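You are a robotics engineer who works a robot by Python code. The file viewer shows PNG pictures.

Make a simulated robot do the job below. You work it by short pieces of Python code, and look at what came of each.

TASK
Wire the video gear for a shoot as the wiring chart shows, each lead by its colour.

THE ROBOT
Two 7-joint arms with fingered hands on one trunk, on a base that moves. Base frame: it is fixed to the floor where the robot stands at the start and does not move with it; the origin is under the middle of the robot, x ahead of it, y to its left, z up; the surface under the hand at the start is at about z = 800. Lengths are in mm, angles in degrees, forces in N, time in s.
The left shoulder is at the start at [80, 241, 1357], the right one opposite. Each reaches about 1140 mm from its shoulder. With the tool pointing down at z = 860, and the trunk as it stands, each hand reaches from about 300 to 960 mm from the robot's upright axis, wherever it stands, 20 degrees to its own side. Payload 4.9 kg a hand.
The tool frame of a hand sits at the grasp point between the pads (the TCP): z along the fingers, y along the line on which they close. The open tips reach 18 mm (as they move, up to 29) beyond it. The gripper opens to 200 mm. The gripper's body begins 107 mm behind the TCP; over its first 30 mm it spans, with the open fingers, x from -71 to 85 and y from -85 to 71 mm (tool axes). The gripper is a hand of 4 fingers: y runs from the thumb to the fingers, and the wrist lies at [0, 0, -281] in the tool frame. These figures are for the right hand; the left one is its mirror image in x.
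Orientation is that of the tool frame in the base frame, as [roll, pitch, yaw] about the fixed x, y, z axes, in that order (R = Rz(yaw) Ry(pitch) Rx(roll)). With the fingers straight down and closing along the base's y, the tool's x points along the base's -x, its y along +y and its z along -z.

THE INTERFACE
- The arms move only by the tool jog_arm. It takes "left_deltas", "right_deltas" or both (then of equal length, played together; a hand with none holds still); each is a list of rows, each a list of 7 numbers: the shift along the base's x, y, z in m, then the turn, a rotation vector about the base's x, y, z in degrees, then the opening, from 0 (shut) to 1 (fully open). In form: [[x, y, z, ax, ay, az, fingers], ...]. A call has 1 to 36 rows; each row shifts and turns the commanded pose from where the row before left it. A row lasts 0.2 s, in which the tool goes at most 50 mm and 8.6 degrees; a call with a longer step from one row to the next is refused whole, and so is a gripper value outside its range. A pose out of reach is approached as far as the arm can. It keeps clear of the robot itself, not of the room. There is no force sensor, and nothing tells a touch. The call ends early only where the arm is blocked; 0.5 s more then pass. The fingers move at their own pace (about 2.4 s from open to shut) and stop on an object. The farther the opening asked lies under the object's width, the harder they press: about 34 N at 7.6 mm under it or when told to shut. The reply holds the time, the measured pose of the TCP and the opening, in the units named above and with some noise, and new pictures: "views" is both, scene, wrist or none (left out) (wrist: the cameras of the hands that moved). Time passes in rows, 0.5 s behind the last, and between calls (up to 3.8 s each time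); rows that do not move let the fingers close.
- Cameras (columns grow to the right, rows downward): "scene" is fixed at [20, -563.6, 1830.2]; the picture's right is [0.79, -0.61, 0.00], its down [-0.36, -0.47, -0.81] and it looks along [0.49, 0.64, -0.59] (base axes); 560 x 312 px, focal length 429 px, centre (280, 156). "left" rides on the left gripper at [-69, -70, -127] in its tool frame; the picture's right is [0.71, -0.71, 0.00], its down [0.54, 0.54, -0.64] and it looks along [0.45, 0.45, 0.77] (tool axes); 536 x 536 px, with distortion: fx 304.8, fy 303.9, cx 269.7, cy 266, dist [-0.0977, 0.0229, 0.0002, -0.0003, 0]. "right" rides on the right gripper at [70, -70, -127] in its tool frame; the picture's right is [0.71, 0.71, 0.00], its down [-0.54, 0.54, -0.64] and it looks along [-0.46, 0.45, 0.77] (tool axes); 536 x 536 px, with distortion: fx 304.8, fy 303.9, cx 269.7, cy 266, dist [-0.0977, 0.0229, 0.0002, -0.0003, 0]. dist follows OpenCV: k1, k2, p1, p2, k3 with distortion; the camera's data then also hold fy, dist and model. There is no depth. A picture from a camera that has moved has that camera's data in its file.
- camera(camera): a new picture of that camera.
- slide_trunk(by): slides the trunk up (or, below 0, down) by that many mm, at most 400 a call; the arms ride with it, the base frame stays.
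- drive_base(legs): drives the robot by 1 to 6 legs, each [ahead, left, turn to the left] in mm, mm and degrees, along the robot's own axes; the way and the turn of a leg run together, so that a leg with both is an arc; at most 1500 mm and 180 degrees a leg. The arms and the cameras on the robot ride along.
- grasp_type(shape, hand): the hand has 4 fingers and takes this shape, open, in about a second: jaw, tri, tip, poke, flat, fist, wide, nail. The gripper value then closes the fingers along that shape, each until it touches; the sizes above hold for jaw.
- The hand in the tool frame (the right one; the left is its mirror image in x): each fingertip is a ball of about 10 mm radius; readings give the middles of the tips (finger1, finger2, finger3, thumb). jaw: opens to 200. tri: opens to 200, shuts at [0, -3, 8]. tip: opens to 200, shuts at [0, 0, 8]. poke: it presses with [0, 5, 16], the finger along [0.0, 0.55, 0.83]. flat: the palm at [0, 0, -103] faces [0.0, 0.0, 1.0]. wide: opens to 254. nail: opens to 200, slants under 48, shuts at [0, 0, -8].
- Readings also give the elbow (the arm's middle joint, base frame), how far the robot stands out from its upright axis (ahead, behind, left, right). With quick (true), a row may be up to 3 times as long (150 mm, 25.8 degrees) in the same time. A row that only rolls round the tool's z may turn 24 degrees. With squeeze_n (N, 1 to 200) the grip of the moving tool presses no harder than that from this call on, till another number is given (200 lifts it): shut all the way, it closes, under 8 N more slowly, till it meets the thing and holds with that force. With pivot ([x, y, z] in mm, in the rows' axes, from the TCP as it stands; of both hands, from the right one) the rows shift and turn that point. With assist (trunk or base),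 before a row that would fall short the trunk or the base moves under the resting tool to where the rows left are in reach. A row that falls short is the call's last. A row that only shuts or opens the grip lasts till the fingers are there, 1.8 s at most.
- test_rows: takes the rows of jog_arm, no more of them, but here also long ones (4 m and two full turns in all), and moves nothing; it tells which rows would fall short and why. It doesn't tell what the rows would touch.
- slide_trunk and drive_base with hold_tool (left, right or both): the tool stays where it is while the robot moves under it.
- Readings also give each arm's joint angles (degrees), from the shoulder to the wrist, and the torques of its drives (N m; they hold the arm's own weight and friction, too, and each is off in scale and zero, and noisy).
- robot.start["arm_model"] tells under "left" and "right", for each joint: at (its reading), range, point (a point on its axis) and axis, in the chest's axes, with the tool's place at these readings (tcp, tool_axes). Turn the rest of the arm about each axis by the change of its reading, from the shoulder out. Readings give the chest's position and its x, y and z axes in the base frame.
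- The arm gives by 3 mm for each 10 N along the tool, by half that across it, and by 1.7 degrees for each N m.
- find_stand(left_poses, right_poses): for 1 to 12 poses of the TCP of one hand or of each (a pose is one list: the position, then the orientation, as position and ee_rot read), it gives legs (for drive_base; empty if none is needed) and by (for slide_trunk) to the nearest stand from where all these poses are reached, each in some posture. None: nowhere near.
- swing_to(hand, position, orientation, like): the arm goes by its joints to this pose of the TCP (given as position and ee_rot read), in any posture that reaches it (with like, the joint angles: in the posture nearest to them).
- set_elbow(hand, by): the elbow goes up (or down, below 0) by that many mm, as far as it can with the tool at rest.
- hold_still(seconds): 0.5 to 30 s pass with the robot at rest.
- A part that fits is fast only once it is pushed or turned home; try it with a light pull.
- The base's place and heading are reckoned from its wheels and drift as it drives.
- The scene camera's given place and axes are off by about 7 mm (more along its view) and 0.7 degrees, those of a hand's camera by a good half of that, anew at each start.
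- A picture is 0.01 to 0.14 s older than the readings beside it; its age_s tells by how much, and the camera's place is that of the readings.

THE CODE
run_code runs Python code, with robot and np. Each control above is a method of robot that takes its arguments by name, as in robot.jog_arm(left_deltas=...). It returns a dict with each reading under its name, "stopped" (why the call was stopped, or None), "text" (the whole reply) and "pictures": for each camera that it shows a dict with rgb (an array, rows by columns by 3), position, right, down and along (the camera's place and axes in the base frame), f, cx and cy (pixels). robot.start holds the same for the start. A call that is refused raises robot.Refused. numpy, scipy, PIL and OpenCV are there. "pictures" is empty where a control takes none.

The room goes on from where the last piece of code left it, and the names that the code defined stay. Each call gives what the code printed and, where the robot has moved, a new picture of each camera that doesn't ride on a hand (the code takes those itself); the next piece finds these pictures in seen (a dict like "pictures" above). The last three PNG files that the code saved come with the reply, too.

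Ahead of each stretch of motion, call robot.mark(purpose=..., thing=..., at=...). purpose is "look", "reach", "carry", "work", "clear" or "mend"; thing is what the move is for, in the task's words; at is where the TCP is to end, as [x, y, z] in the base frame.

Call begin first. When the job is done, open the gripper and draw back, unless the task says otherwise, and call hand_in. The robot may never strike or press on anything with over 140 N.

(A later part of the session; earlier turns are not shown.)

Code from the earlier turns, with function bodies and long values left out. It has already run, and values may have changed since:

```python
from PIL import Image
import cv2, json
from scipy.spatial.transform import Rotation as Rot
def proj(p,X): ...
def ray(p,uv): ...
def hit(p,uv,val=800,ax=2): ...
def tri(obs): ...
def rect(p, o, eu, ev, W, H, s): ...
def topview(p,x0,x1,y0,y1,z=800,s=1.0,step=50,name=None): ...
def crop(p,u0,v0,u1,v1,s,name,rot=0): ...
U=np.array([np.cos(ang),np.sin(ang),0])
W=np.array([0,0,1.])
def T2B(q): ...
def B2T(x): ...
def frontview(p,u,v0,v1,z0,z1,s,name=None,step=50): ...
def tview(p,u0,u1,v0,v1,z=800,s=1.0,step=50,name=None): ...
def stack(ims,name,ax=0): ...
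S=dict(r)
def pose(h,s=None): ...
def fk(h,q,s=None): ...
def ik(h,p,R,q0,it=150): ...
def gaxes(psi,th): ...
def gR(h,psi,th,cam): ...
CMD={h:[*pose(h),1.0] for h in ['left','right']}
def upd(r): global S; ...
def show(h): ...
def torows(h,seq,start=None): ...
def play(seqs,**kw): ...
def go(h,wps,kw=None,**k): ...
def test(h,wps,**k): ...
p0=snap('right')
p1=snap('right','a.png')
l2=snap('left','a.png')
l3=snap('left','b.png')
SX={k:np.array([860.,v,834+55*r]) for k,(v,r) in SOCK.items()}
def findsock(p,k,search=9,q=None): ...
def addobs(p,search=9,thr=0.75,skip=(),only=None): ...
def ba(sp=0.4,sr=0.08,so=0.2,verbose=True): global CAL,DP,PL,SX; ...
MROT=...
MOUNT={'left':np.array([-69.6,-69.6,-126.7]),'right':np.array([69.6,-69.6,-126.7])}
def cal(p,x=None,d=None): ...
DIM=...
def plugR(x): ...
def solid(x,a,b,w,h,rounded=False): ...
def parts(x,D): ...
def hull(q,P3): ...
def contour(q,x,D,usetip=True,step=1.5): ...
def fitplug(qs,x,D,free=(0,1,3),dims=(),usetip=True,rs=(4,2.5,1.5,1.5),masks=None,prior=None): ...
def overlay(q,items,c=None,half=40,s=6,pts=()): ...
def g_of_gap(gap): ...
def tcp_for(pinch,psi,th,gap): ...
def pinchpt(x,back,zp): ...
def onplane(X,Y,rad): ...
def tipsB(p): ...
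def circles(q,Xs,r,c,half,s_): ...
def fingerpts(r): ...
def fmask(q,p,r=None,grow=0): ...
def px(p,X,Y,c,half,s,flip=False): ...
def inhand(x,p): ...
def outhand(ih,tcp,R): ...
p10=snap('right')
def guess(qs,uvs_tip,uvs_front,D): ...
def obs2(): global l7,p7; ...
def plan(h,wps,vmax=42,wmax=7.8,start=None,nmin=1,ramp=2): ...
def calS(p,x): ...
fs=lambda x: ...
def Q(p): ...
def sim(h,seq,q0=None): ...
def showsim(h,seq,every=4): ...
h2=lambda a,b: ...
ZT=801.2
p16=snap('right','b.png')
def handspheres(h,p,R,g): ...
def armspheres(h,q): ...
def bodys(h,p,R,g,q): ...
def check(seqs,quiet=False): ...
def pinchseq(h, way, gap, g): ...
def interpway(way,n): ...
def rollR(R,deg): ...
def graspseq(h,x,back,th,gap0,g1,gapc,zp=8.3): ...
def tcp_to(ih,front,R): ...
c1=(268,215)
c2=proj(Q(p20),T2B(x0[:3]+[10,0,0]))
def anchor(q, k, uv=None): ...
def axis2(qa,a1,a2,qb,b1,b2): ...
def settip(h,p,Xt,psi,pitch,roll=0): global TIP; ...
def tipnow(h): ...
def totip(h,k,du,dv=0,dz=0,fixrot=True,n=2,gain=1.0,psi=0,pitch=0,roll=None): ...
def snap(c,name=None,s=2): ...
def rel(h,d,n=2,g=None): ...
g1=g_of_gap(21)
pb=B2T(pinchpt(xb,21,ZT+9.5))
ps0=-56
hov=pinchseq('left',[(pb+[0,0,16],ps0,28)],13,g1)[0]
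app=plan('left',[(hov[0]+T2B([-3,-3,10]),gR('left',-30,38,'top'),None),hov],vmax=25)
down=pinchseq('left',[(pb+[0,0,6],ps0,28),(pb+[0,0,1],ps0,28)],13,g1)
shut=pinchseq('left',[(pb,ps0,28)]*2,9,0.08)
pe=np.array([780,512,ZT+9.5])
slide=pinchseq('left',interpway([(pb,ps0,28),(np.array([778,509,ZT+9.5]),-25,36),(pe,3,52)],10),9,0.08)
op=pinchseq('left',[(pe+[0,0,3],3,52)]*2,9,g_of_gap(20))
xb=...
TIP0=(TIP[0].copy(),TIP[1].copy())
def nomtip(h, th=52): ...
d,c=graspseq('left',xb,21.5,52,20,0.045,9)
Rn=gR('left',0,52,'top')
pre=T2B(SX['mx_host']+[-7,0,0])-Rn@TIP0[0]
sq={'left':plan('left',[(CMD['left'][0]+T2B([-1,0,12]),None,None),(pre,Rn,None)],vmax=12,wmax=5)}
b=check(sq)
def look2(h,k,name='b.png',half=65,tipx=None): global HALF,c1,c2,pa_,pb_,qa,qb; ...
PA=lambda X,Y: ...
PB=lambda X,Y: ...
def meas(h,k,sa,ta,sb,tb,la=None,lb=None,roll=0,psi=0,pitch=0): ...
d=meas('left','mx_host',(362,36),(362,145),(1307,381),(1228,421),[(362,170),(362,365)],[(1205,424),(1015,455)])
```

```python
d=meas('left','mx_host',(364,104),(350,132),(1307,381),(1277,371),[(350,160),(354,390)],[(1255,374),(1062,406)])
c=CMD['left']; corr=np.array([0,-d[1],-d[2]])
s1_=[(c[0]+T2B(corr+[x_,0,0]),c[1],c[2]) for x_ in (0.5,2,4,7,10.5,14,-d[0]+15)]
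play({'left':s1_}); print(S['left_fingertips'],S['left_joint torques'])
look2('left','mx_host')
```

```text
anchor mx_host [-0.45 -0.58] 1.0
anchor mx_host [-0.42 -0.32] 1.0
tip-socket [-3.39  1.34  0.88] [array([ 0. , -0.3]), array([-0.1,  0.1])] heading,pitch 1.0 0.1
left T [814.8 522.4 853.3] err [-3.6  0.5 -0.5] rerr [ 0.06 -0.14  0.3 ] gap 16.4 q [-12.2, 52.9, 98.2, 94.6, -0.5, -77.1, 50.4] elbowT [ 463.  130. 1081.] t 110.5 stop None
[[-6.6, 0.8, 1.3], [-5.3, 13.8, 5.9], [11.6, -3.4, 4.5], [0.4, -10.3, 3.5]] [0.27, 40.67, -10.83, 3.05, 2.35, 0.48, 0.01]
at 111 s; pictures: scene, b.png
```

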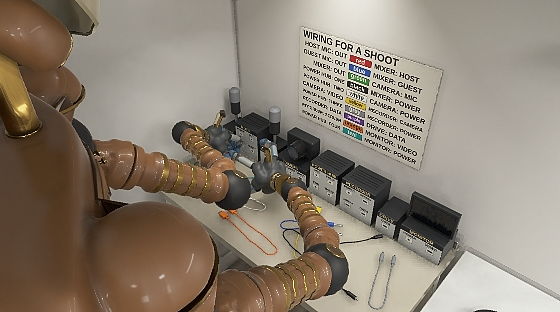

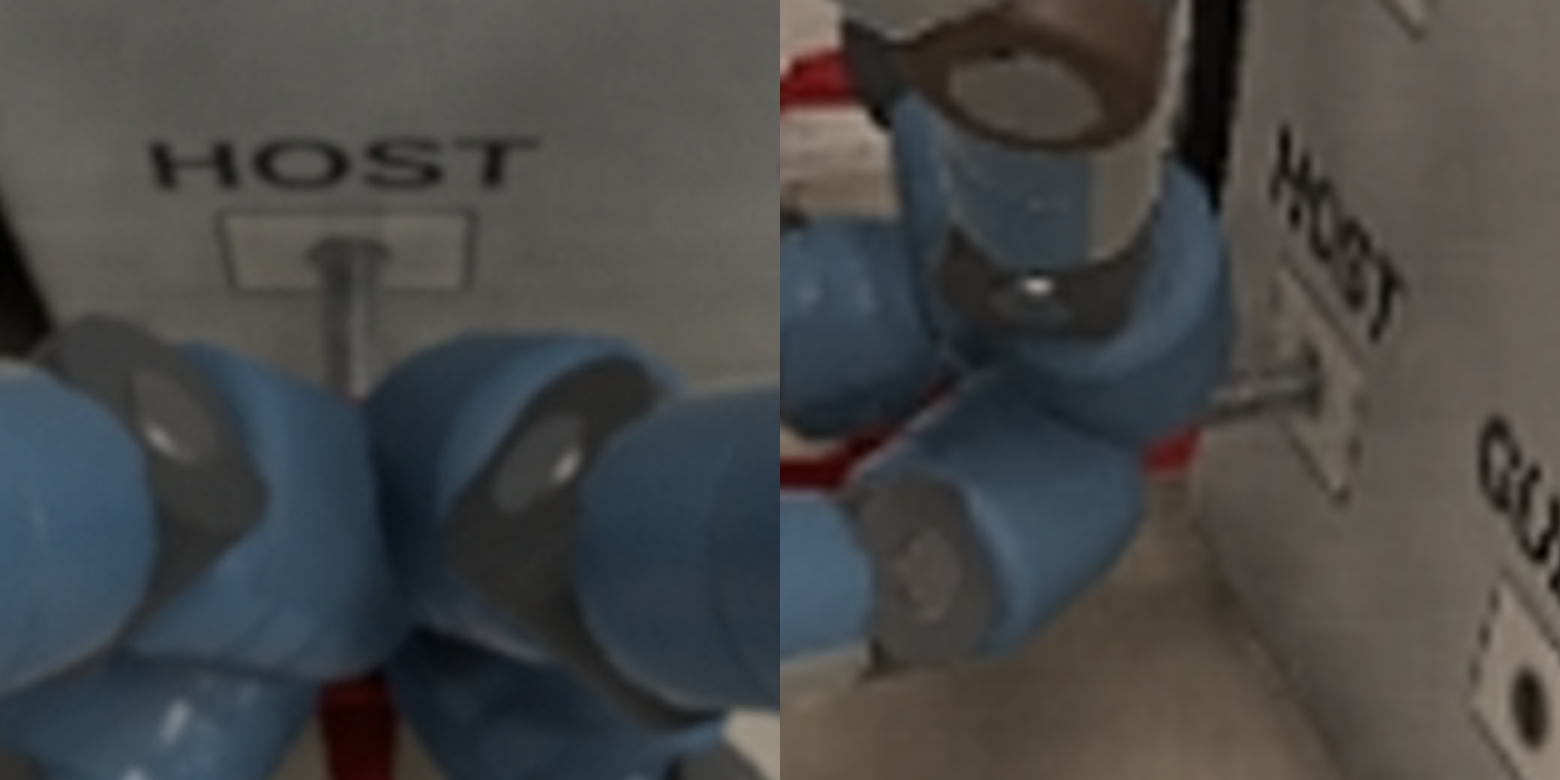

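```python
def pushhome(h,k,rear_u,L=27,gopen=0.14,gpush=0.05,over=6.5,dz=0.5,step=3.5,th=52):
    # rear_u: where the plug's shoulder stands now (u)
    c=CMD[h]; t=B2T(c[0]); ub=rear_u-10.5; ue=SX[k][0]-L-7.5+over
    at=lambda u,z=0,g=gpush:(T2B([u,t[1],t[2]+dz+z]),c[1],g)
    s=[at(t[0]-2,0,gopen),at((t[0]+ub)/2-1,1.5,gopen),at(ub,1,gopen),at(ub),at(ub)]
    n=int(np.ceil((ue-ub)/step)); s+=[at(ub+(ue-ub)*(i+1)/n) for i in range(n)]
    return s
play({'left':pushhome('left','mx_host',SX['mx_host'][0]-43)}); print(S['left_fingertips'],S['left_joint torques'])
def lookhome(h,k,D,name='b.png',anch=None):
    global pa_,pb_,qa,qb
    o='right' if h=='left' else 'left'
    pa_=snap(h);pb_=snap(o); qa=Q(pa_);qb=Q(pb_)
    if anch: qa=anchor(qa,anch[0]); qb=anchor(qb,anch[1]) if anch[1] else qb
    xs=np.r_[SX[k],0,0,0]
    stack([overlay(qa,[(xs,D)],c=(268,225),half=65,s=6),overlay(qb,[(xs,D)],c=proj(qb,T2B(SX[k]+[-15,0,0])),half=39,s=10)],name,1)
lookhome('left','mx_host',DIM['jack'],anch=('mx_guest','mx_guest'))
```

```text
left T [818.6 525.  852.9] err [-7.3  3.1 -1.4] rerr [-0.1   0.55  0.04] gap 12.4 q [-11.6, 53.0, 97.3, 93.8, -1.4, -77.0, 51.0] elbowT [ 466.  133. 1086.] t 115.8 stop None
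[[-7.5, 1.5, 3.6], [-1.1, 15.1, 7.1], [12.5, -1.4, 6.3], [0.0, -9.7, 5.0]] [-3.25, 46.59, -12.12, 1.96, 4.07, 0.54, 0.22]
anchor mx_guest [ 2.85 -0.02] 0.35
anchor mx_guest [-0.31  0.3 ] 0.9
at 116 s; pictures: scene, b.png
```

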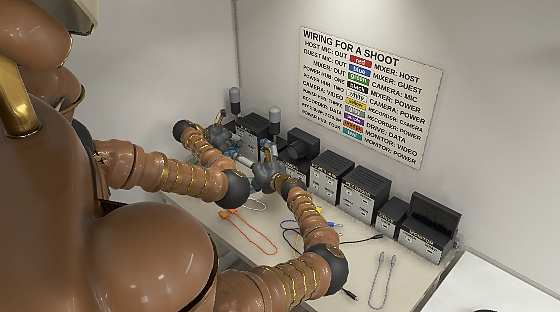

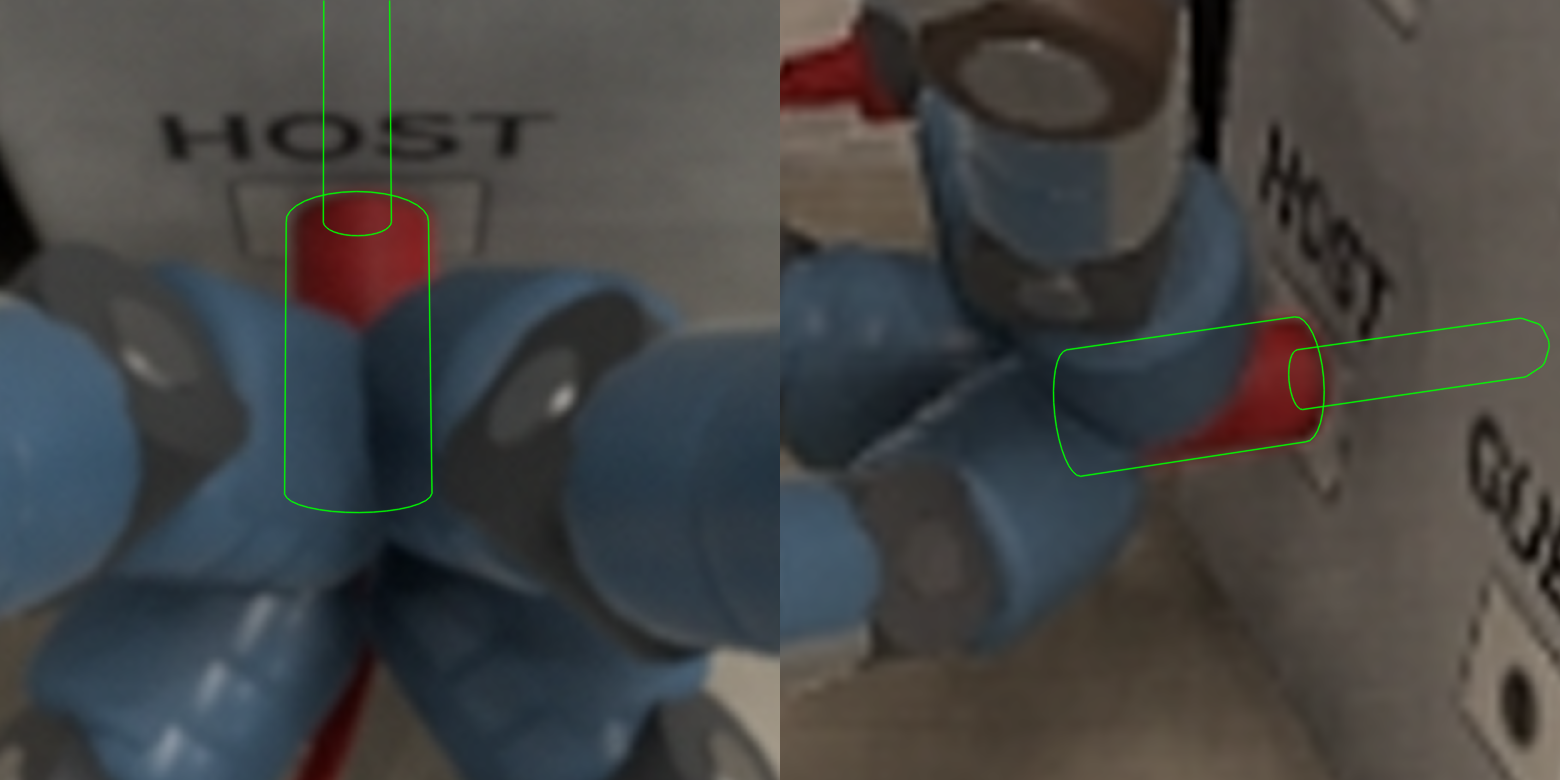

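```python
play({'left':rel('left',[2.5,0,0],1)}); print(S['left_joint torques'])
robot.mark(purpose="clear", thing="red lead's other plug", at=[float(a) for a in T2B([780,500,900])])
c=CMD['left']
s0=[(c[0]+T2B([-9,0,0]),c[1],0.14),(c[0]+T2B([-18,0,6]),c[1],0.16),(c[0]+T2B([-32,-3,22]),c[1],0.3),(c[0]+T2B([-48,-10,48]),c[1],0.45)]
check({'left':s0}); play({'left':s0})
def homefit(qs,k,D,ps=None):
    masks=[fmask(q,p_,grow=-1) if p_ is not None else None for q,p_ in zip(qs,ps)] if ps else None
    r_=min((fitplug(qs,np.r_[SX[k]+[d_,0,0],0,0,0],D,free=(0,),usetip=False,masks=masks) for d_ in (0,-2.5)),key=lambda a:a[2])
    print(k,'depth to flush',round(r_[0][0]-SX[k][0],2),'res',round(r_[2],2)); return r_[0]
l30=snap('left','a.png');p30=snap('right')
ql=anchor(Q(l30),'mx_power');qr=anchor(Q(p30),'mx_guest')
xs=homefit([qr],'mx_host',DIM['jack']);homefit([ql],'mx_host',DIM['jack'],[l30]);homefit([qr],'host',DIM['jack'])
stack([overlay(ql,[(xs,DIM['jack'])],half=39,s=10),overlay(qr,[(xs,DIM['jack'])],half=39,s=10)],'b.png',1)
s5=snap('scene')
```

```text
left T [819.5 523.7 854.3] err [-8.9  1.7  0. ] rerr [-0.06  0.62 -0.01] gap 12.6 q [-11.5, 53.1, 97.1, 93.5, -1.6, -76.8, 51.1] elbowT [ 463.  130. 1087.] t 116.5 stop None
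[-1.51, 47.2, -13.91, 1.1, 4.22, 0.61, 0.05]
check 4 rows ikerr 0.1 {'wall': (84.8, ('left', 'pip', 2)), 'back': (148.7, ('left', 'tip', 0)), 'table': (24.8, ('left', 'tip', 0)), 'dev': (7.7, ('left', 'mixer', 'tip', 0)), 'arms': (73.1, ('base', 'tip', 3))} {'left': [-15.0, 54.0, 98.0, 104.0, -2.0, -84.0, 52.0]}
left T [778.  512.1 901.2] err [-2.4  0.2 -1.1] rerr [-0.03  0.11 -0.09] gap 63.0 q [-15.4, 53.9, 98.5, 104.9, -1.7, -85.0, 51.5] elbowT [ 462.  110. 1089.] t 117.8 stop None
anchor mx_power [-0.86 -0.54] 0.98
anchor mx_guest [-0.39  0.11] 0.91
mx_host depth to flush 0.06 res 0.25
mx_host depth to flush 0.24 res 0.42
host depth to flush 0.3 res 0.27
at 118 s; pictures: scene, a.png, b.png
```

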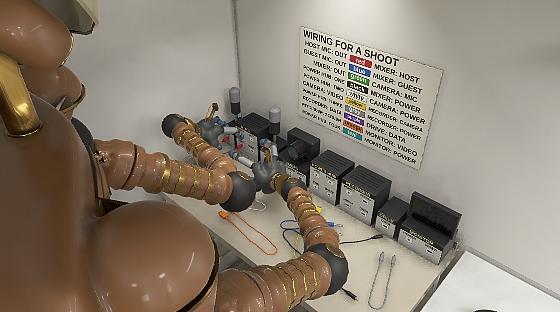

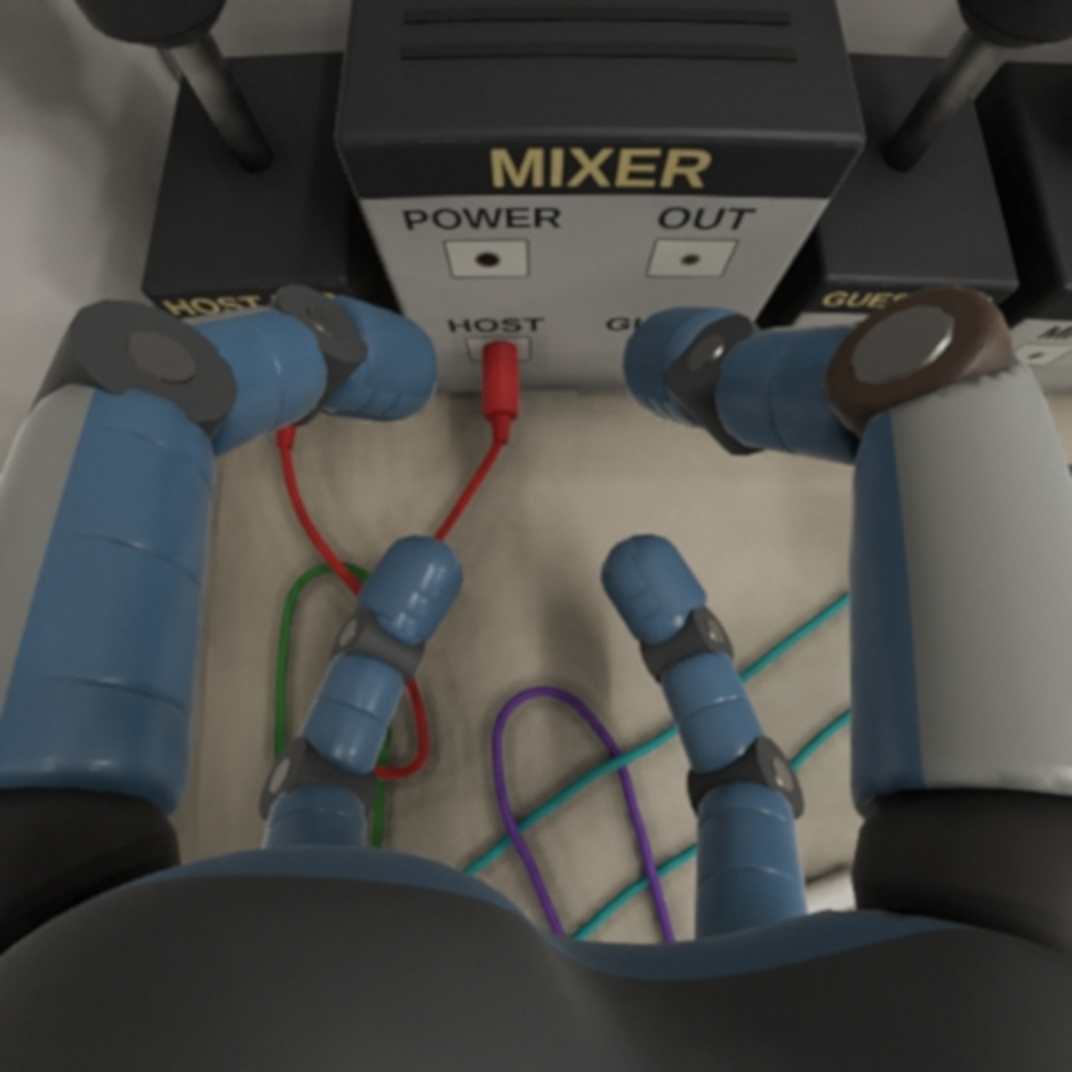

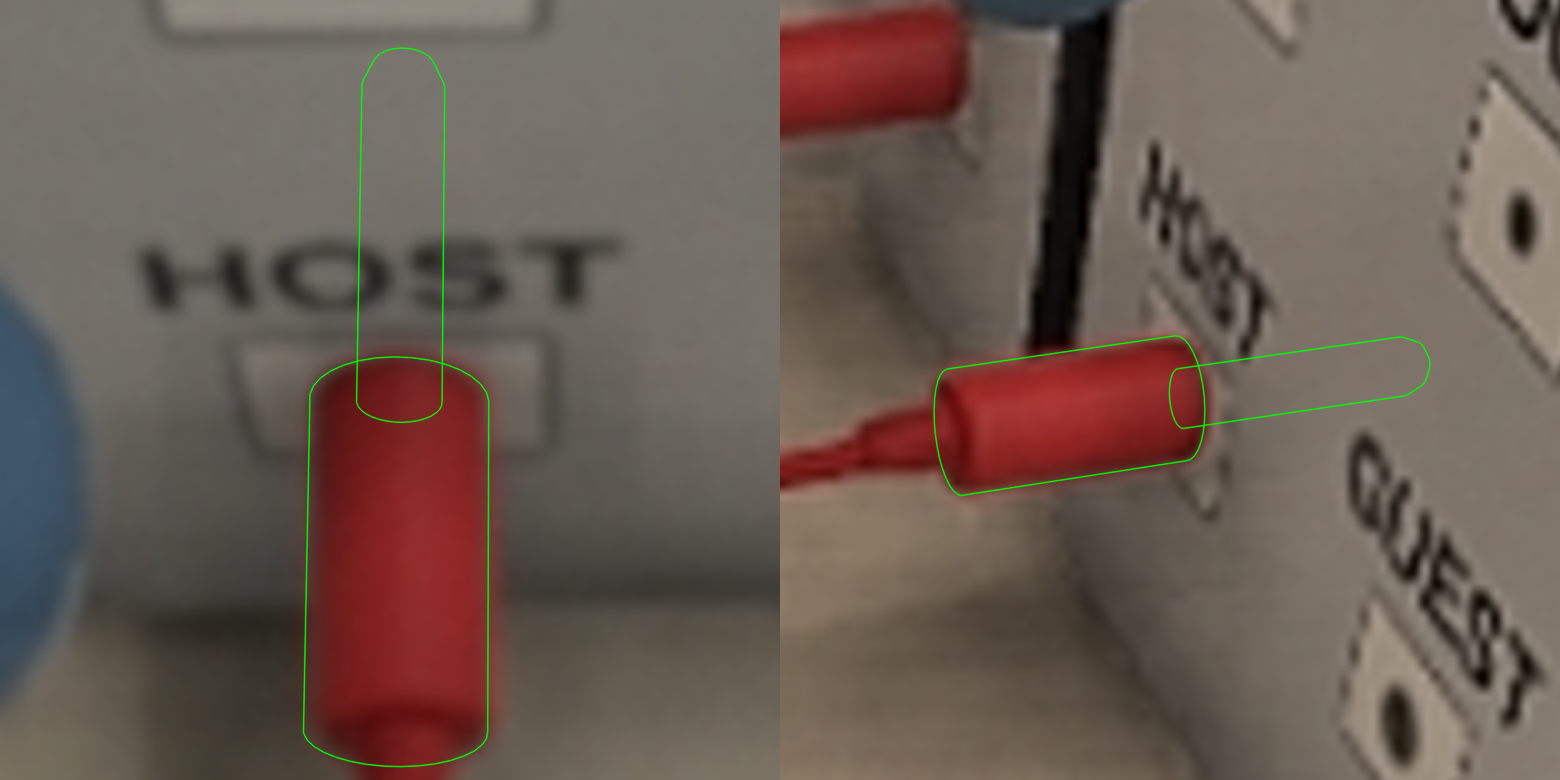

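```python
def selfmotion(h,q0,p,R,sgn,n=60):
    q=np.array(q0,float);out=[]
    for i in range(n):
        t,Rt,pts,axs=fk(h,q); J=np.r_[np.cross(axs,t-pts).T,300*axs.T]; nv=np.linalg.svd(J)[2][-1]
        z0=pts[3][2]; z1=fk(h,q+nv)[2][3][2]
        if (z1-z0)*sgn<0: nv=-nv
        q,e=ik(h,p,R,q+nv*4); out.append((q.round(0),B2T(fk(h,q)[2][3]).round(0)))
    return out
o=selfmotion('left',S['left_joint angles'],*CMD['left'][:2],-1,30)
for a in o[::4]: print(a)
for nm in ['yellow']:
    xy1=guess([Q(p1)],[h2(319,353)],[h2(323,365)],DIM['hdmi']); xy2=guess([Q(p1)],[h2(254,376)],[h2(260,387)],DIM['hdmi'])
    xy1[3]=xy2[3]=28
    xy1,D1,e=fitplug([Q(p1),Q(l2),Q(l3)],xy1,DIM['hdmi'],free=(0,1,2,3),dims=('L','W','H','tL','tW'));print(xy1.round(1),{k:round(float(v),1) for k,v in D1.items()},e)
    xy2,D2,e=fitplug([Q(p1),Q(l2),Q(p0)],xy2,DIM['hdmi'],free=(0,1,2,3),dims=('L','W','H','tL','tW'));print(xy2.round(1),{k:round(float(v),1) for k,v in D2.items()},e)
stack([overlay(Q(p),[(xy1,D1),(xy2,D2)],half=32,s=8) for p in (p1,l2,p10)],'a.png',1)
xo=guess([Q(p16)],[h2(235,672)],[h2(232,690)],DIM['hdmi'])
Image.fromarray(overlay(Q(p16),[],c=(115,355),half=40,s=10)).save('b.png')
```

```text
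(array([-16.,  52.,  97., 104.,  -1., -84.,  54.]), array([ 452.,  112., 1078.]))
(array([-16.,  43.,  89., 104.,   5., -83.,  64.]), array([ 412.,  128., 1031.]))
(array([-15.,  35.,  81., 104.,  10., -82.,  73.]), array([371., 153., 993.]))
(array([-12.,  27.,  71., 104.,  15., -80.,  81.]), array([334., 183., 966.]))
(array([ -5.,  21.,  60., 104.,  19., -78.,  88.]), array([304., 212., 949.]))
(array([  3.,  18.,  48., 104.,  21., -77.,  92.]), array([283., 237., 940.]))
(array([ 12.,  15.,  36., 104.,  23., -75.,  96.]), array([267., 256., 935.]))
(array([ 22.,  14.,  24., 104.,  25., -74.,  99.]), array([255., 272., 932.]))
[804.1  81.4 807.3  25.3   0.    0. ] {'L': 25.5, 'W': 18.3, 'H': 11.2, 'tL': 8.7, 'tW': 13.4, 'tH': 4.5} 0.35179728845364505
[788.8 124.7 807.8  32.7   0.    0. ] {'L': 25.4, 'W': 17.3, 'H': 14.2, 'tL': 9.2, 'tW': 13.3, 'tH': 4.5} 0.3850105887460012
at 118 s; pictures: a.png, b.png
```

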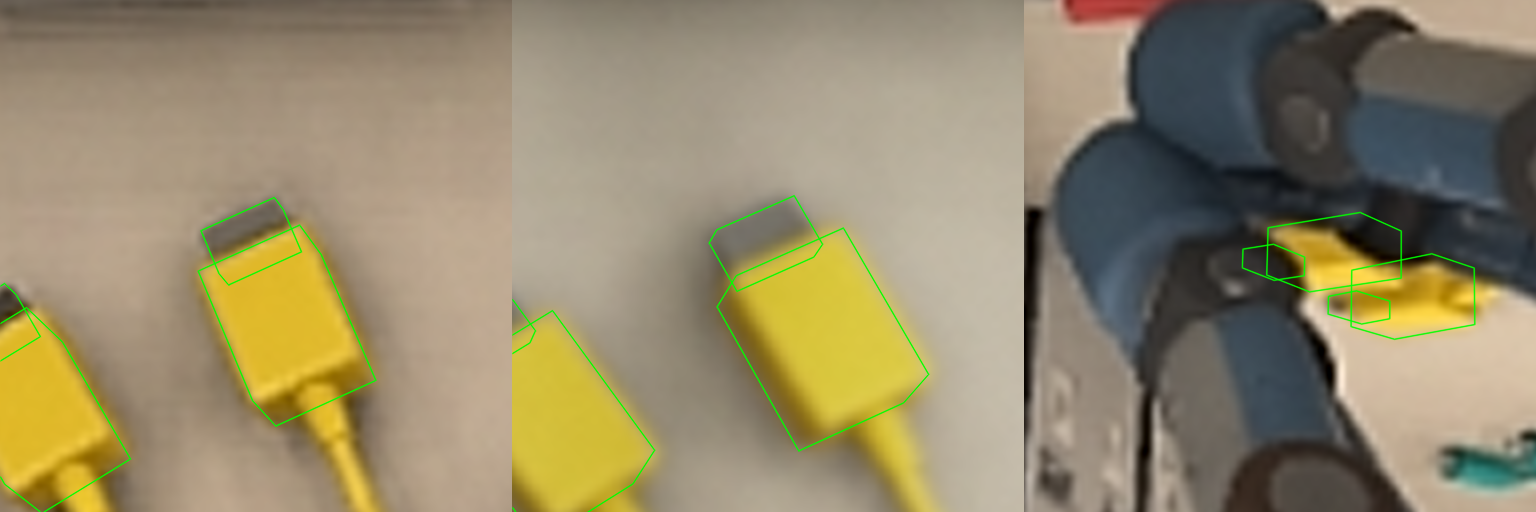

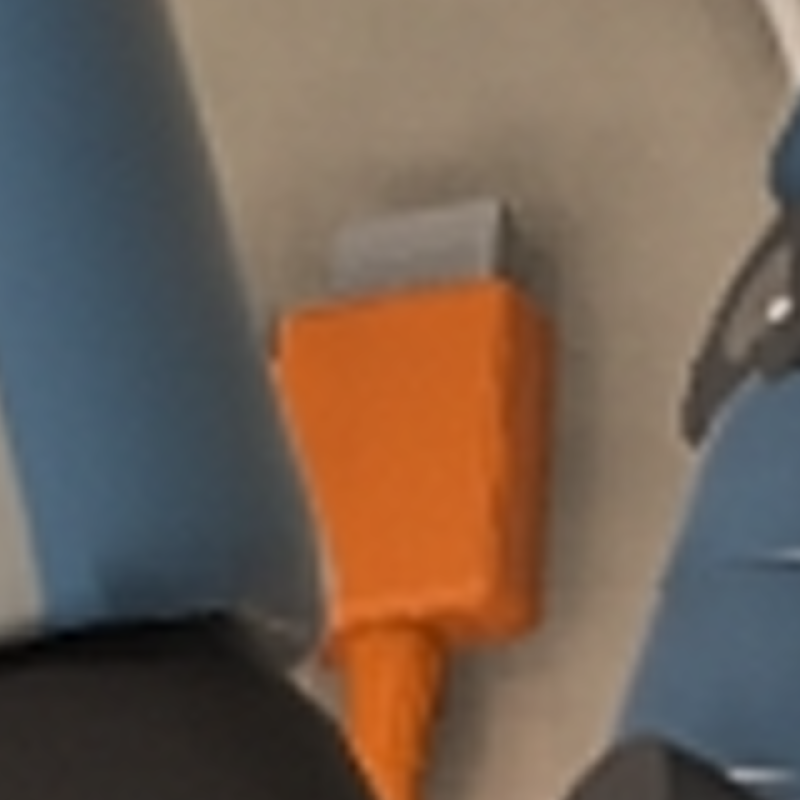

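```python
DIM['hdmi'].update(L=26.3,W=19.3,H=11.3,tL=9,tW=14,tH=4.5)
robot.mark(purpose="reach", thing="yellow lead's plug", at=[float(a) for a in T2B([790,75,828])])
r=robot.set_elbow(hand='left',by=-150); upd(r); show('left')
def obspose(h,u,v,z=890,psi=None,th=70):
    sg=-1 if h=='left' else 1
    return T2B([u,v,z]),gR(h,sg*30 if psi is None else psi,th,'left' if h=='left' else 'right'),0.75
g_h=g_of_gap(26.5)
ph=B2T(pinchpt(xy1,21,ZT+9))
hov=pinchseq('right',[(ph+[-6,-3,24],xy1[3],52)],18,g_h)[0]
sq={'right':plan('right',[(T2B([750,180,915]),gR('right',45,62,'top'),0.4),hov],vmax=35,ramp=2),'left':plan('left',[(T2B([750,470,925]),None,None),obspose('left',765,240)],vmax=30,wmax=7.5,ramp=2)}
check(sq); showsim('left',sq['left'])
r=robot.test_rows(left_deltas=torows('left',sq['left']));print(r['text'])
```

```text
left T [778.2 512.2 901.4] err [-2.2  0.2 -0.9] rerr [-0.02  0.31  0.03] gap 89.3 q [-4.0, 20.0, 58.4, 104.9, 19.8, -79.1, 88.7] elbowT [297. 217. 948.] t 120.3 stop None
check 14 rows ikerr 0.3 {'wall': (99.1, ('left', 'pip', 0)), 'back': (165.6, ('left', 'tip', 13)), 'table': (15.9, ('left', 'tip', 10)), 'dev': (32.5, ('right', 'hub', 'tip', 13)), 'arms': (43.9, ('tip', 'pip', 13))} {'right': [1.0, 88.0, -133.0, 88.0, 9.0, -40.0, -110.0], 'left': [-42.0, -3.0, 69.0, 107.0, 56.0, -58.0, 170.0]}
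0 [ -6.  19.  58. 106.  20. -79.  91.] 0.3 elbow [289. 215. 940.] wrist [ 552.  502. 1082.]
4 [-16.  14.  62. 113.  25. -83. 113.] 0.0 elbow [250. 204. 927.] wrist [ 536.  456. 1090.]
8 [-26.  10.  68. 111.  37. -80. 139.] 0.0 elbow [220. 200. 919.] wrist [ 540.  427. 1054.]
12 [-41.  -1.  70. 108.  54. -62. 167.] 0.0 elbow [155. 244. 909.] wrist [537. 380. 994.]
13 [-42.  -3.  69. 107.  56. -58. 170.] 0.0 elbow [146. 254. 909.] wrist [537. 372. 986.]
every row is in reach
left fingertips at the last pose, as now bent (base frame): [[720.0, 405.0, 850.0], [693.0, 332.0, 850.0], [718.0, 323.0, 922.0], [745.0, 395.0, 923.0]]
at 120 s; pictures: scene
```

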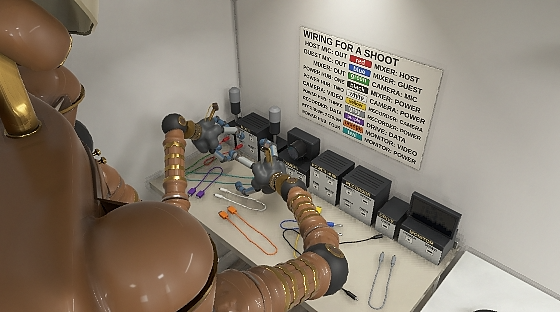

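```python
def obspose(h,u,v,z=890,psi=30,th=70,roll=62,g=0.75):
    sg=-1 if h=='left' else 1
    R=gR(h,sg*psi,th,'top'); R=Rot.from_rotvec(R[:,2]*np.radians(roll*sg)).as_matrix()@R
    return T2B([u,v,z]),R,g
o=obspose('left',765,240); print(B2T(o[0]+o[1]@MOUNT['left']).round(0), B2T((o[1]@MROT['left'])[:,2]).round(2))
sq={'right':plan('right',[(T2B([750,180,915]),gR('right',45,62,'top'),0.4),hov],vmax=35,ramp=2),'left':plan('left',[(T2B([750,470,925]),None,None),obspose('left',765,245,900)],vmax=30,wmax=7.5,ramp=2)}
b=check(sq)
if b['dev'][0]>5 and b['table'][0]>5 and b['arms'][0]>20:
    play(sq)
    pa_=snap('right','a.png');pb_=snap('left','b.png')
```

```text
[719. 367. 977.] [ 0.25 -0.8  -0.55]
check 11 rows ikerr 0.3 {'wall': (98.8, ('left', 'pip', 0)), 'back': (172.5, ('right', 'tip', 10)), 'table': (9.7, ('left', 'tip', 10)), 'dev': (32.5, ('right', 'hub', 'tip', 10)), 'arms': (35.6, ('tip', 'pip', 10))} {'right': [1.0, 88.0, -133.0, 88.0, 9.0, -40.0, -110.0], 'left': [-33.0, -1.0, 62.0, 108.0, 55.0, -61.0, 142.0]}
right T [782.4  72.5 854.2] err [-1.6  0.8  0.1] rerr [ 0.    0.07 -0.18] gap 47.2 q [3.6, 85.8, -130.0, 88.8, 10.4, -40.9, -114.8] elbowT [ 478. -323. 1300.] t 123.6 stop None
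left T [762.3 245.2 900.9] err [-2.7  0.2  0.9] rerr [-0.17  0.25 -0.11] gap 149.3 q [-29.6, -2.0, 58.5, 109.3, 55.6, -61.0, 142.6] elbowT [146. 251. 910.] t 123.6 stop None
at 124 s; pictures: scene, a.png, b.png
```

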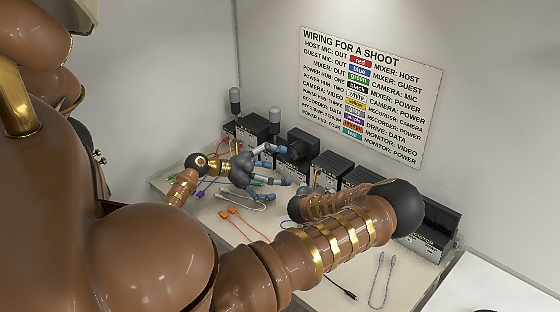

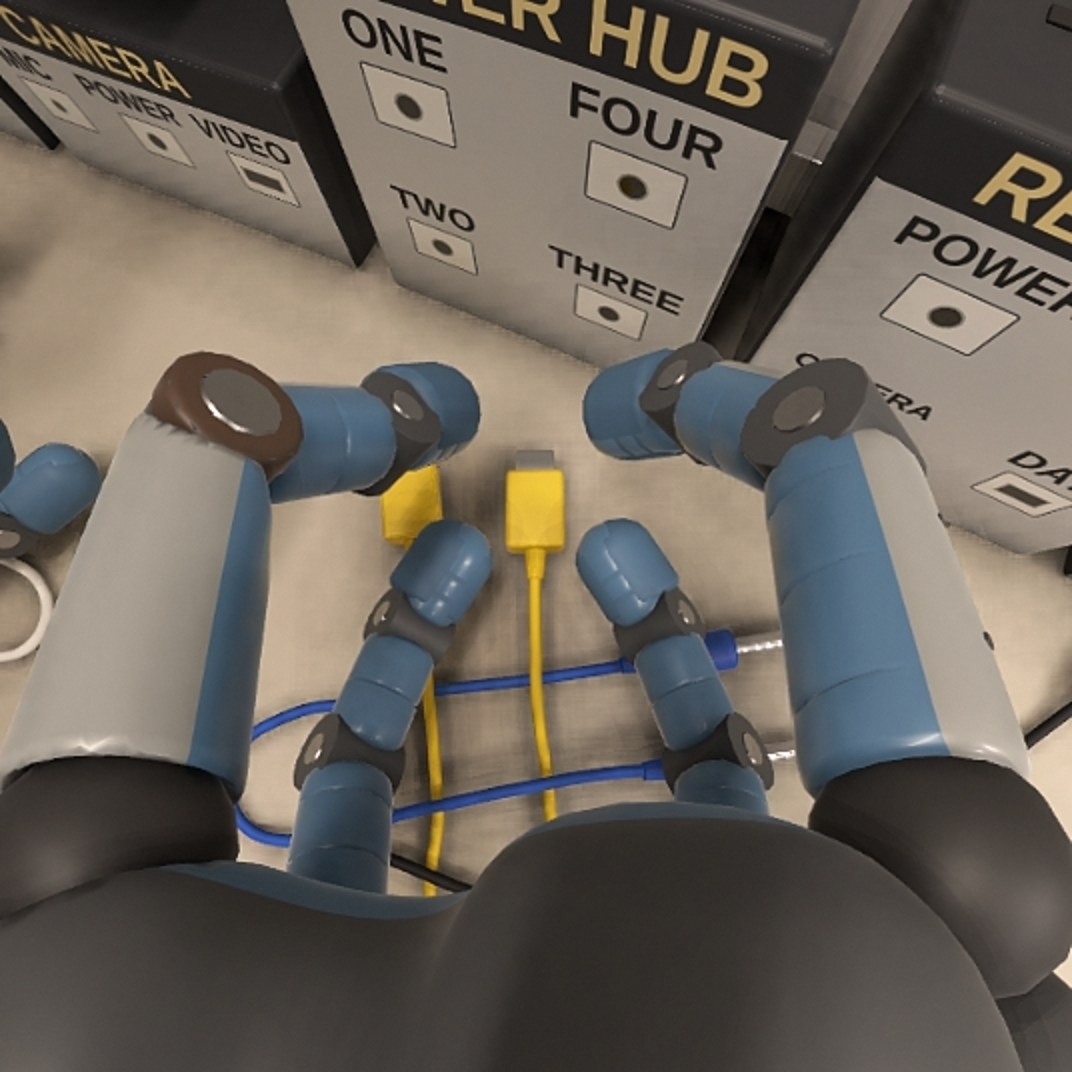

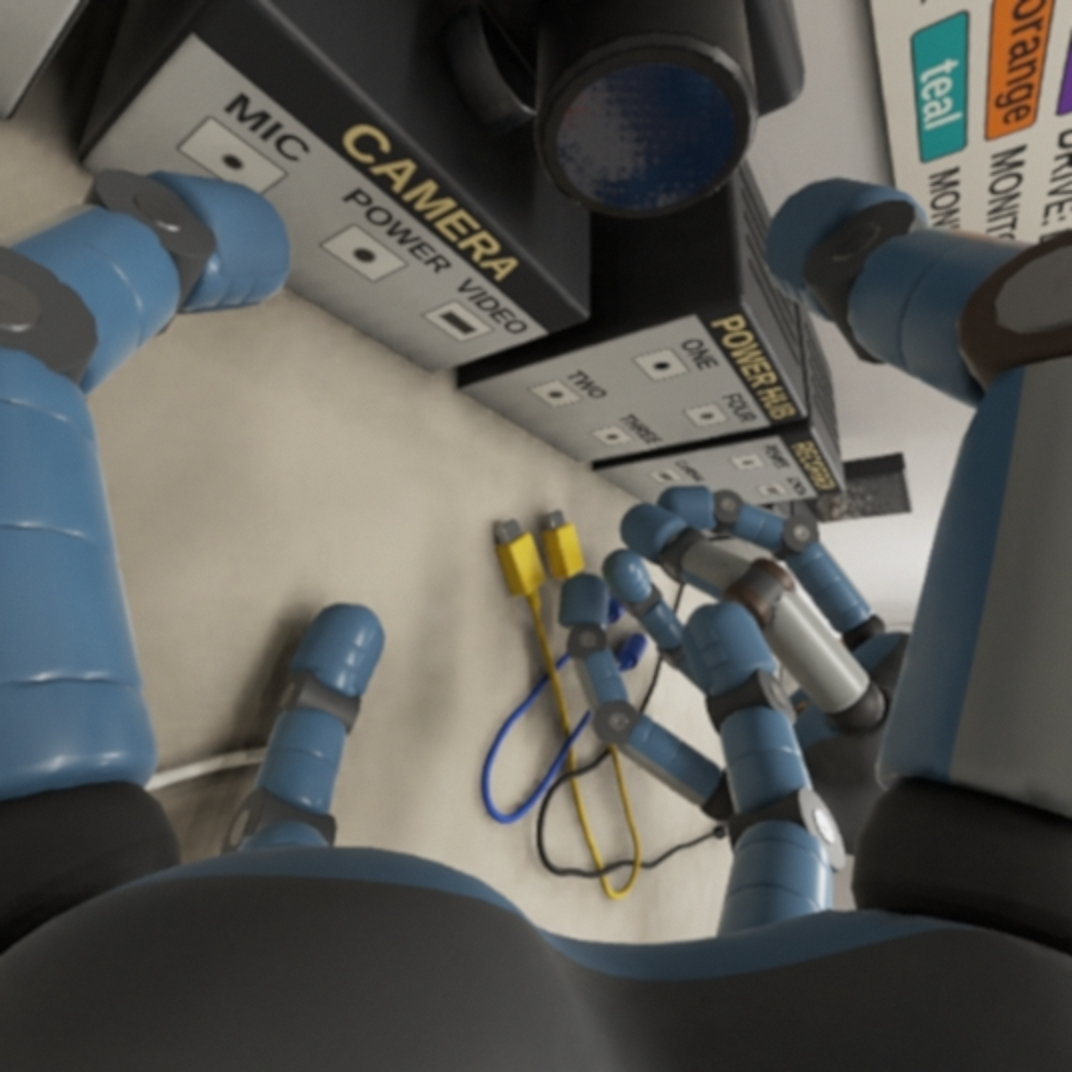

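```python
addobs(pa_,search=4); addobs(pb_,search=4); ba(sp=0.6,sr=0.1,so=0.12,verbose=False)
xy1,D1,e=fitplug([Q(pa_),Q(pb_)],xy1,DIM['hdmi'],free=(0,1,2,3),dims=('L','W','H','tL','tW'),masks=[fmask(Q(pa_),pa_,grow=-1),fmask(Q(pb_),pa_,grow=-1)]);print(xy1.round(1),{k:round(float(v),1) for k,v in D1.items()},e)
class VV:
    def __init__(s,q,X,half,up=None,N=780):
        s.q=q; a=X-q['position']; s.d=np.linalg.norm(a); a=a/s.d
        up=W if up is None else up; r=np.cross(a,up); r/=np.linalg.norm(r); dn=np.cross(a,r)
        s.o,s.r,s.dn,s.a,s.k,s.N=np.array(X,float),r,dn,a,2*half/N,N
    def pt(s,X,Y): return s.o+(np.asarray(X)[...,None]-s.N/2)*s.k*s.r+(np.asarray(Y)[...,None]-s.N/2)*s.k*s.dn
    def src(s,X,Y): return proj(s.q,s.pt(X,Y))
    def inv(s,P3):
        d=np.atleast_2d(P3)-s.q['position']; P_=s.q['position']+d*(s.d/(d@s.a))[:,None]-s.o
        return np.stack([P_@s.r,P_@s.dn],1)/s.k+s.N/2
    def img(s,items=(),pts=(),gain=True):
        I,J=np.meshgrid(np.arange(s.N),np.arange(s.N)); uv=s.src(I,J).astype(np.float32)
        im=cv2.remap(s.q['rgb'],uv[...,0],uv[...,1],cv2.INTER_CUBIC)
        if gain: im=np.clip(im*(215/max(np.percentile(im.max(2),98),80)),0,255).astype(np.uint8)
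        for x,D in items:
            for a in parts(x,D)[:2]:
                h=cv2.convexHull(s.inv(a).astype(np.float32)); cv2.polylines(im,[np.round(h*16).astype(np.int32)],True,(0,255,0),1,cv2.LINE_AA,4)
        for X in pts: cv2.drawMarker(im,tuple(int(round(a)) for a in s.inv(X)[0]),(255,0,255),0,12,1)
        return im
def view2(h,X,items=(),pts=(),name='b.png',half=(36,42),psi=0):
    global va,vb
    va=VV(qa,X,half[0],up=gaxes(psi,0)[0]); vb=VV(qb,X,half[1]); stack([va.img(items,pts),vb.img(items,pts)],name,1)
PA=lambda X,Y:va.src(X,Y)
PB=lambda X,Y:vb.src(X-780,Y)
def two(h):
    global pa_,pb_,qa,qb
    o='right' if h=='left' else 'left'; pa_=snap(h);pb_=snap(o); qa=Q(pa_);qb=Q(pb_)
def look2(h,k,**kw): two(h); view2(h,T2B(SX[k]+[-18,0,0]),**kw)
qa,qb=Q(pa_),Q(pb_)
view2('right',T2B(xy1[:3]-[10,5,0]),[(xy1,D1)],pts=list(pa_['tcp']+np.array([[0,1,0],[-1,0,0]])@pa_['R'].T*33.6+pa_['R'][:,2]*8),psi=25)
```

```text
107 right {'c_mic': ([309.3, 839.8], 0.84), 'c_power': ([261.2, 839.7], 0.93), 'c_video': ([213.1, 839.5], 0.95), 'one': ([141.0, 894.7], 0.96), 'four': ([80.4, 894.7], 0.97), 'two': ([140.8, 839.5], 0.94), 'three': ([80.3, 839.3], 0.95), 'r_power': ([1.3, 894.7], 0.97), 'r_data': ([-63.7, 838.9], 0.96)}
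108 left {'c_mic': ([307.8, 840.9], 0.82), 'c_power': ([259.7, 840.8], 0.97), 'c_video': ([211.6, 840.7], 0.98), 'one': ([139.1, 895.8], 0.96), 'four': ([79.3, 895.8], 0.91), 'two': ([139.4, 840.7], 0.92), 'three': ([79.1, 840.5], 0.89), 'r_power': ([1.0, 895.7], 0.86), 'r_screen': ([-64.2, 895.6], 0.9), 'r_camera': ([0.7, 840.4], 0.91)}
rms px 0.048 max 0.18 plane [855.77  -3.05 840.24 895.22] [0.34 0.83 0.49 0.49]
left [ 2.55  1.16  5.81 -0.05  0.08  0.2 ] [0.53 0.49 0.53 0.07 0.05 0.06]
right [ 2.32 -0.51 -4.86 -0.11 -0.1   0.09] [0.39 0.36 0.65 0.05 0.05 0.06]
[805.1  82.5 804.6  25.4   0.    0. ] {'L': 26.0, 'W': 19.4, 'H': 15.8, 'tL': 9.9, 'tW': 13.8, 'tH': 4.5} 0.339634794424376
at 124 s; pictures: b.png
```

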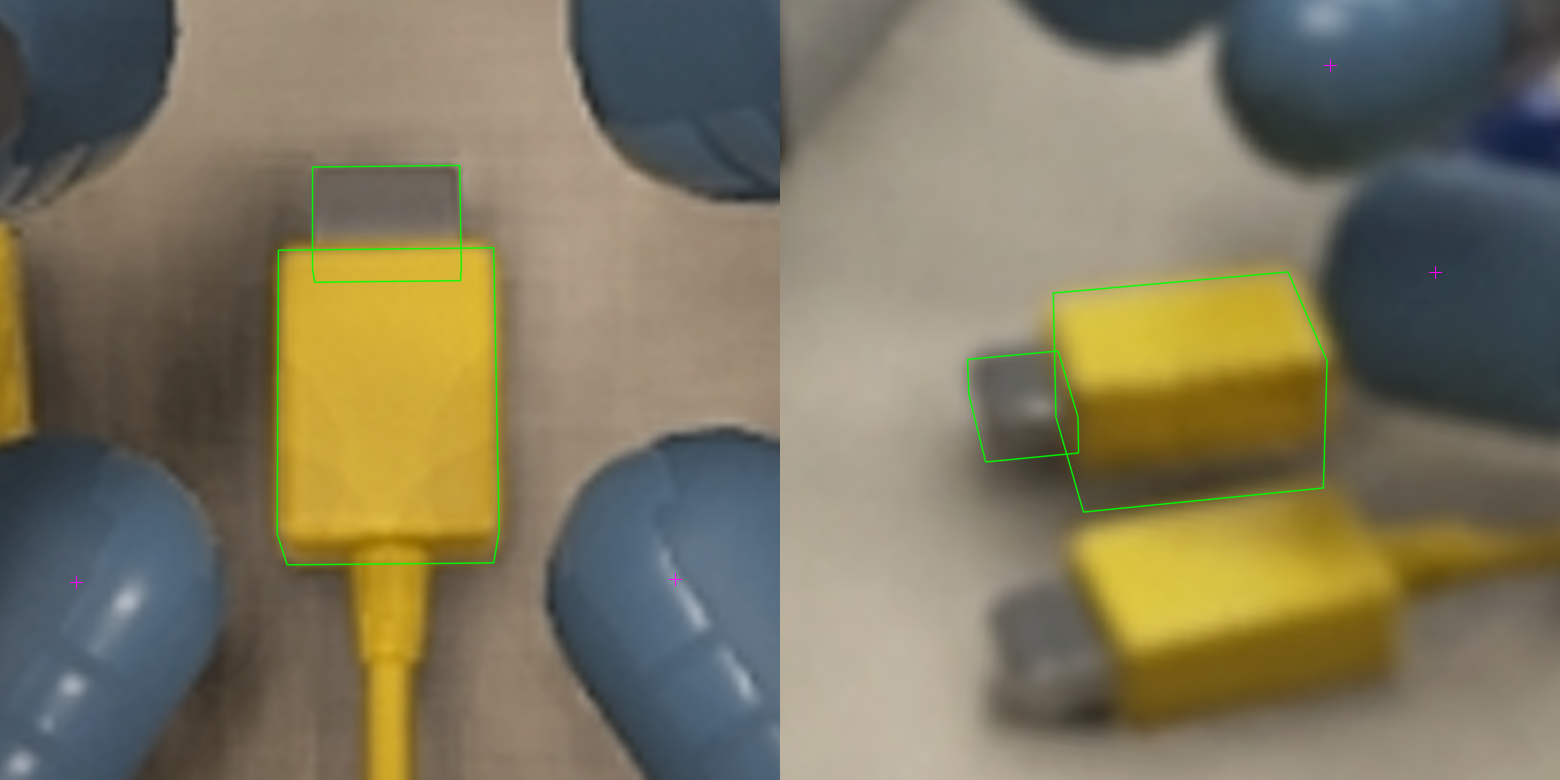

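```python
ZT=800.6
DIM['hdmi'].update(L=26.3,W=19.6,H=11,tL=9.8,tW=13.9,tH=4.5)
xy1[2]=ZT+5.5
def pick(h,x,back,gap0,g1,gapc,th=52,zp=8.8,lat=0.9,first=0):
    d,c=graspseq(h,x,back,th,gap0,g1,gapc,zp); off=gaxes(x[3],th)[1]*lat
    s=[(a+off,b,g) for a,b,g in d[first:]+c]; return s
s=pick('right',xy1,21,26.5,0.06,16.5)
check({'right':s}); robot.mark(purpose="reach", thing="yellow lead's plug", at=[float(a) for a in s[-1][0]])
play({'right':s},squeeze_n=200); print(S['right_fingertips'])
two('right'); view2('right',T2B(xy1[:3]-[5,2,0]),[(xy1,DIM['hdmi'])],name='a.png',psi=25)
Rn=gR('right',0,52,'top')
def prepose(h,k,ft,zt,gap=7,th=52): return T2B(SX[k]+[-gap-ft,0,-zt]),gR(h,0,th,'top'),None
pre=prepose('right','r_camera',29,-16)
robot.mark(purpose="carry", thing="yellow lead's plug", at=[float(a) for a in pre[0]+17*U])
sq={'right':plan('right',[(CMD['right'][0]+T2B([-1,-1,14]),None,None),(T2B([800,25,858]),gR('right',5,52,'top'),None),pre],vmax=16,wmax=6),'left':plan('left',[obspose('left',772,165,900)],vmax=11)}
b=check(sq); play(sq); print(S['right_fingertips'])
look2('right','r_camera')
```

```text
check 7 rows ikerr 0.1 {'wall': (537.6, ('right', 'pip', 0)), 'back': (166.2, ('right', 'tip', 2)), 'table': (-3.6, ('right', 'tip', 2)), 'dev': (26.2, ('right', 'hub', 'tip', 2)), 'arms': (35.2, ('tip', 'pip', 0))} {'right': [2.0, 83.0, -130.0, 84.0, 9.0, -39.0, -115.0]}
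right T [789.9  77.6 831. ] err [-0.3  1.1  2.3] rerr [ 0.    0.07 -0.18] gap 15.9 q [2.3, 83.0, -130.2, 84.8, 8.9, -39.6, -114.5] elbowT [ 475. -312. 1276.] t 125.5 stop None
[[7.6, 0.9, 1.4], [7.5, 14.9, 7.8], [-13.3, -6.0, 6.2], [0.0, -9.4, 2.7]]
check 9 rows ikerr 0.3 {'wall': (246.0, ('left', 'wrist', 0)), 'back': (152.0, ('right', 'tip', 8)), 'table': (10.3, ('left', 'tip', 8)), 'dev': (12.5, ('right', 'rec', 'tip', 8)), 'arms': (32.1, ('dip', 'palm', 8))} {'right': [2.0, 83.0, -127.0, 84.0, 22.0, -58.0, -110.0], 'left': [-35.0, -4.0, 52.0, 110.0, 48.0, -52.0, 151.0]}
right T [819.2   3.4 858.7] err [-0.5  1.8  2.5] rerr [-0.05  0.21  0.24] gap 15.1 q [1.8, 83.9, -126.8, 84.8, 22.5, -58.6, -110.2] elbowT [ 475. -306. 1284.] t 127.9 stop None
left T [769.9 166.3 900.8] err [-2.1  1.3  0.8] rerr [-0.17  0.25 -0.01] gap 149.3 q [-33.6, -4.5, 50.4, 111.0, 48.2, -51.8, 151.9] elbowT [133. 256. 908.] t 127.9 stop None
[[8.2, 0.8, 1.9], [8.4, 16.8, 7.6], [-13.7, -5.7, 6.1], [-0.2, -9.6, 3.0]]
at 128 s; pictures: scene, a.png, b.png
```

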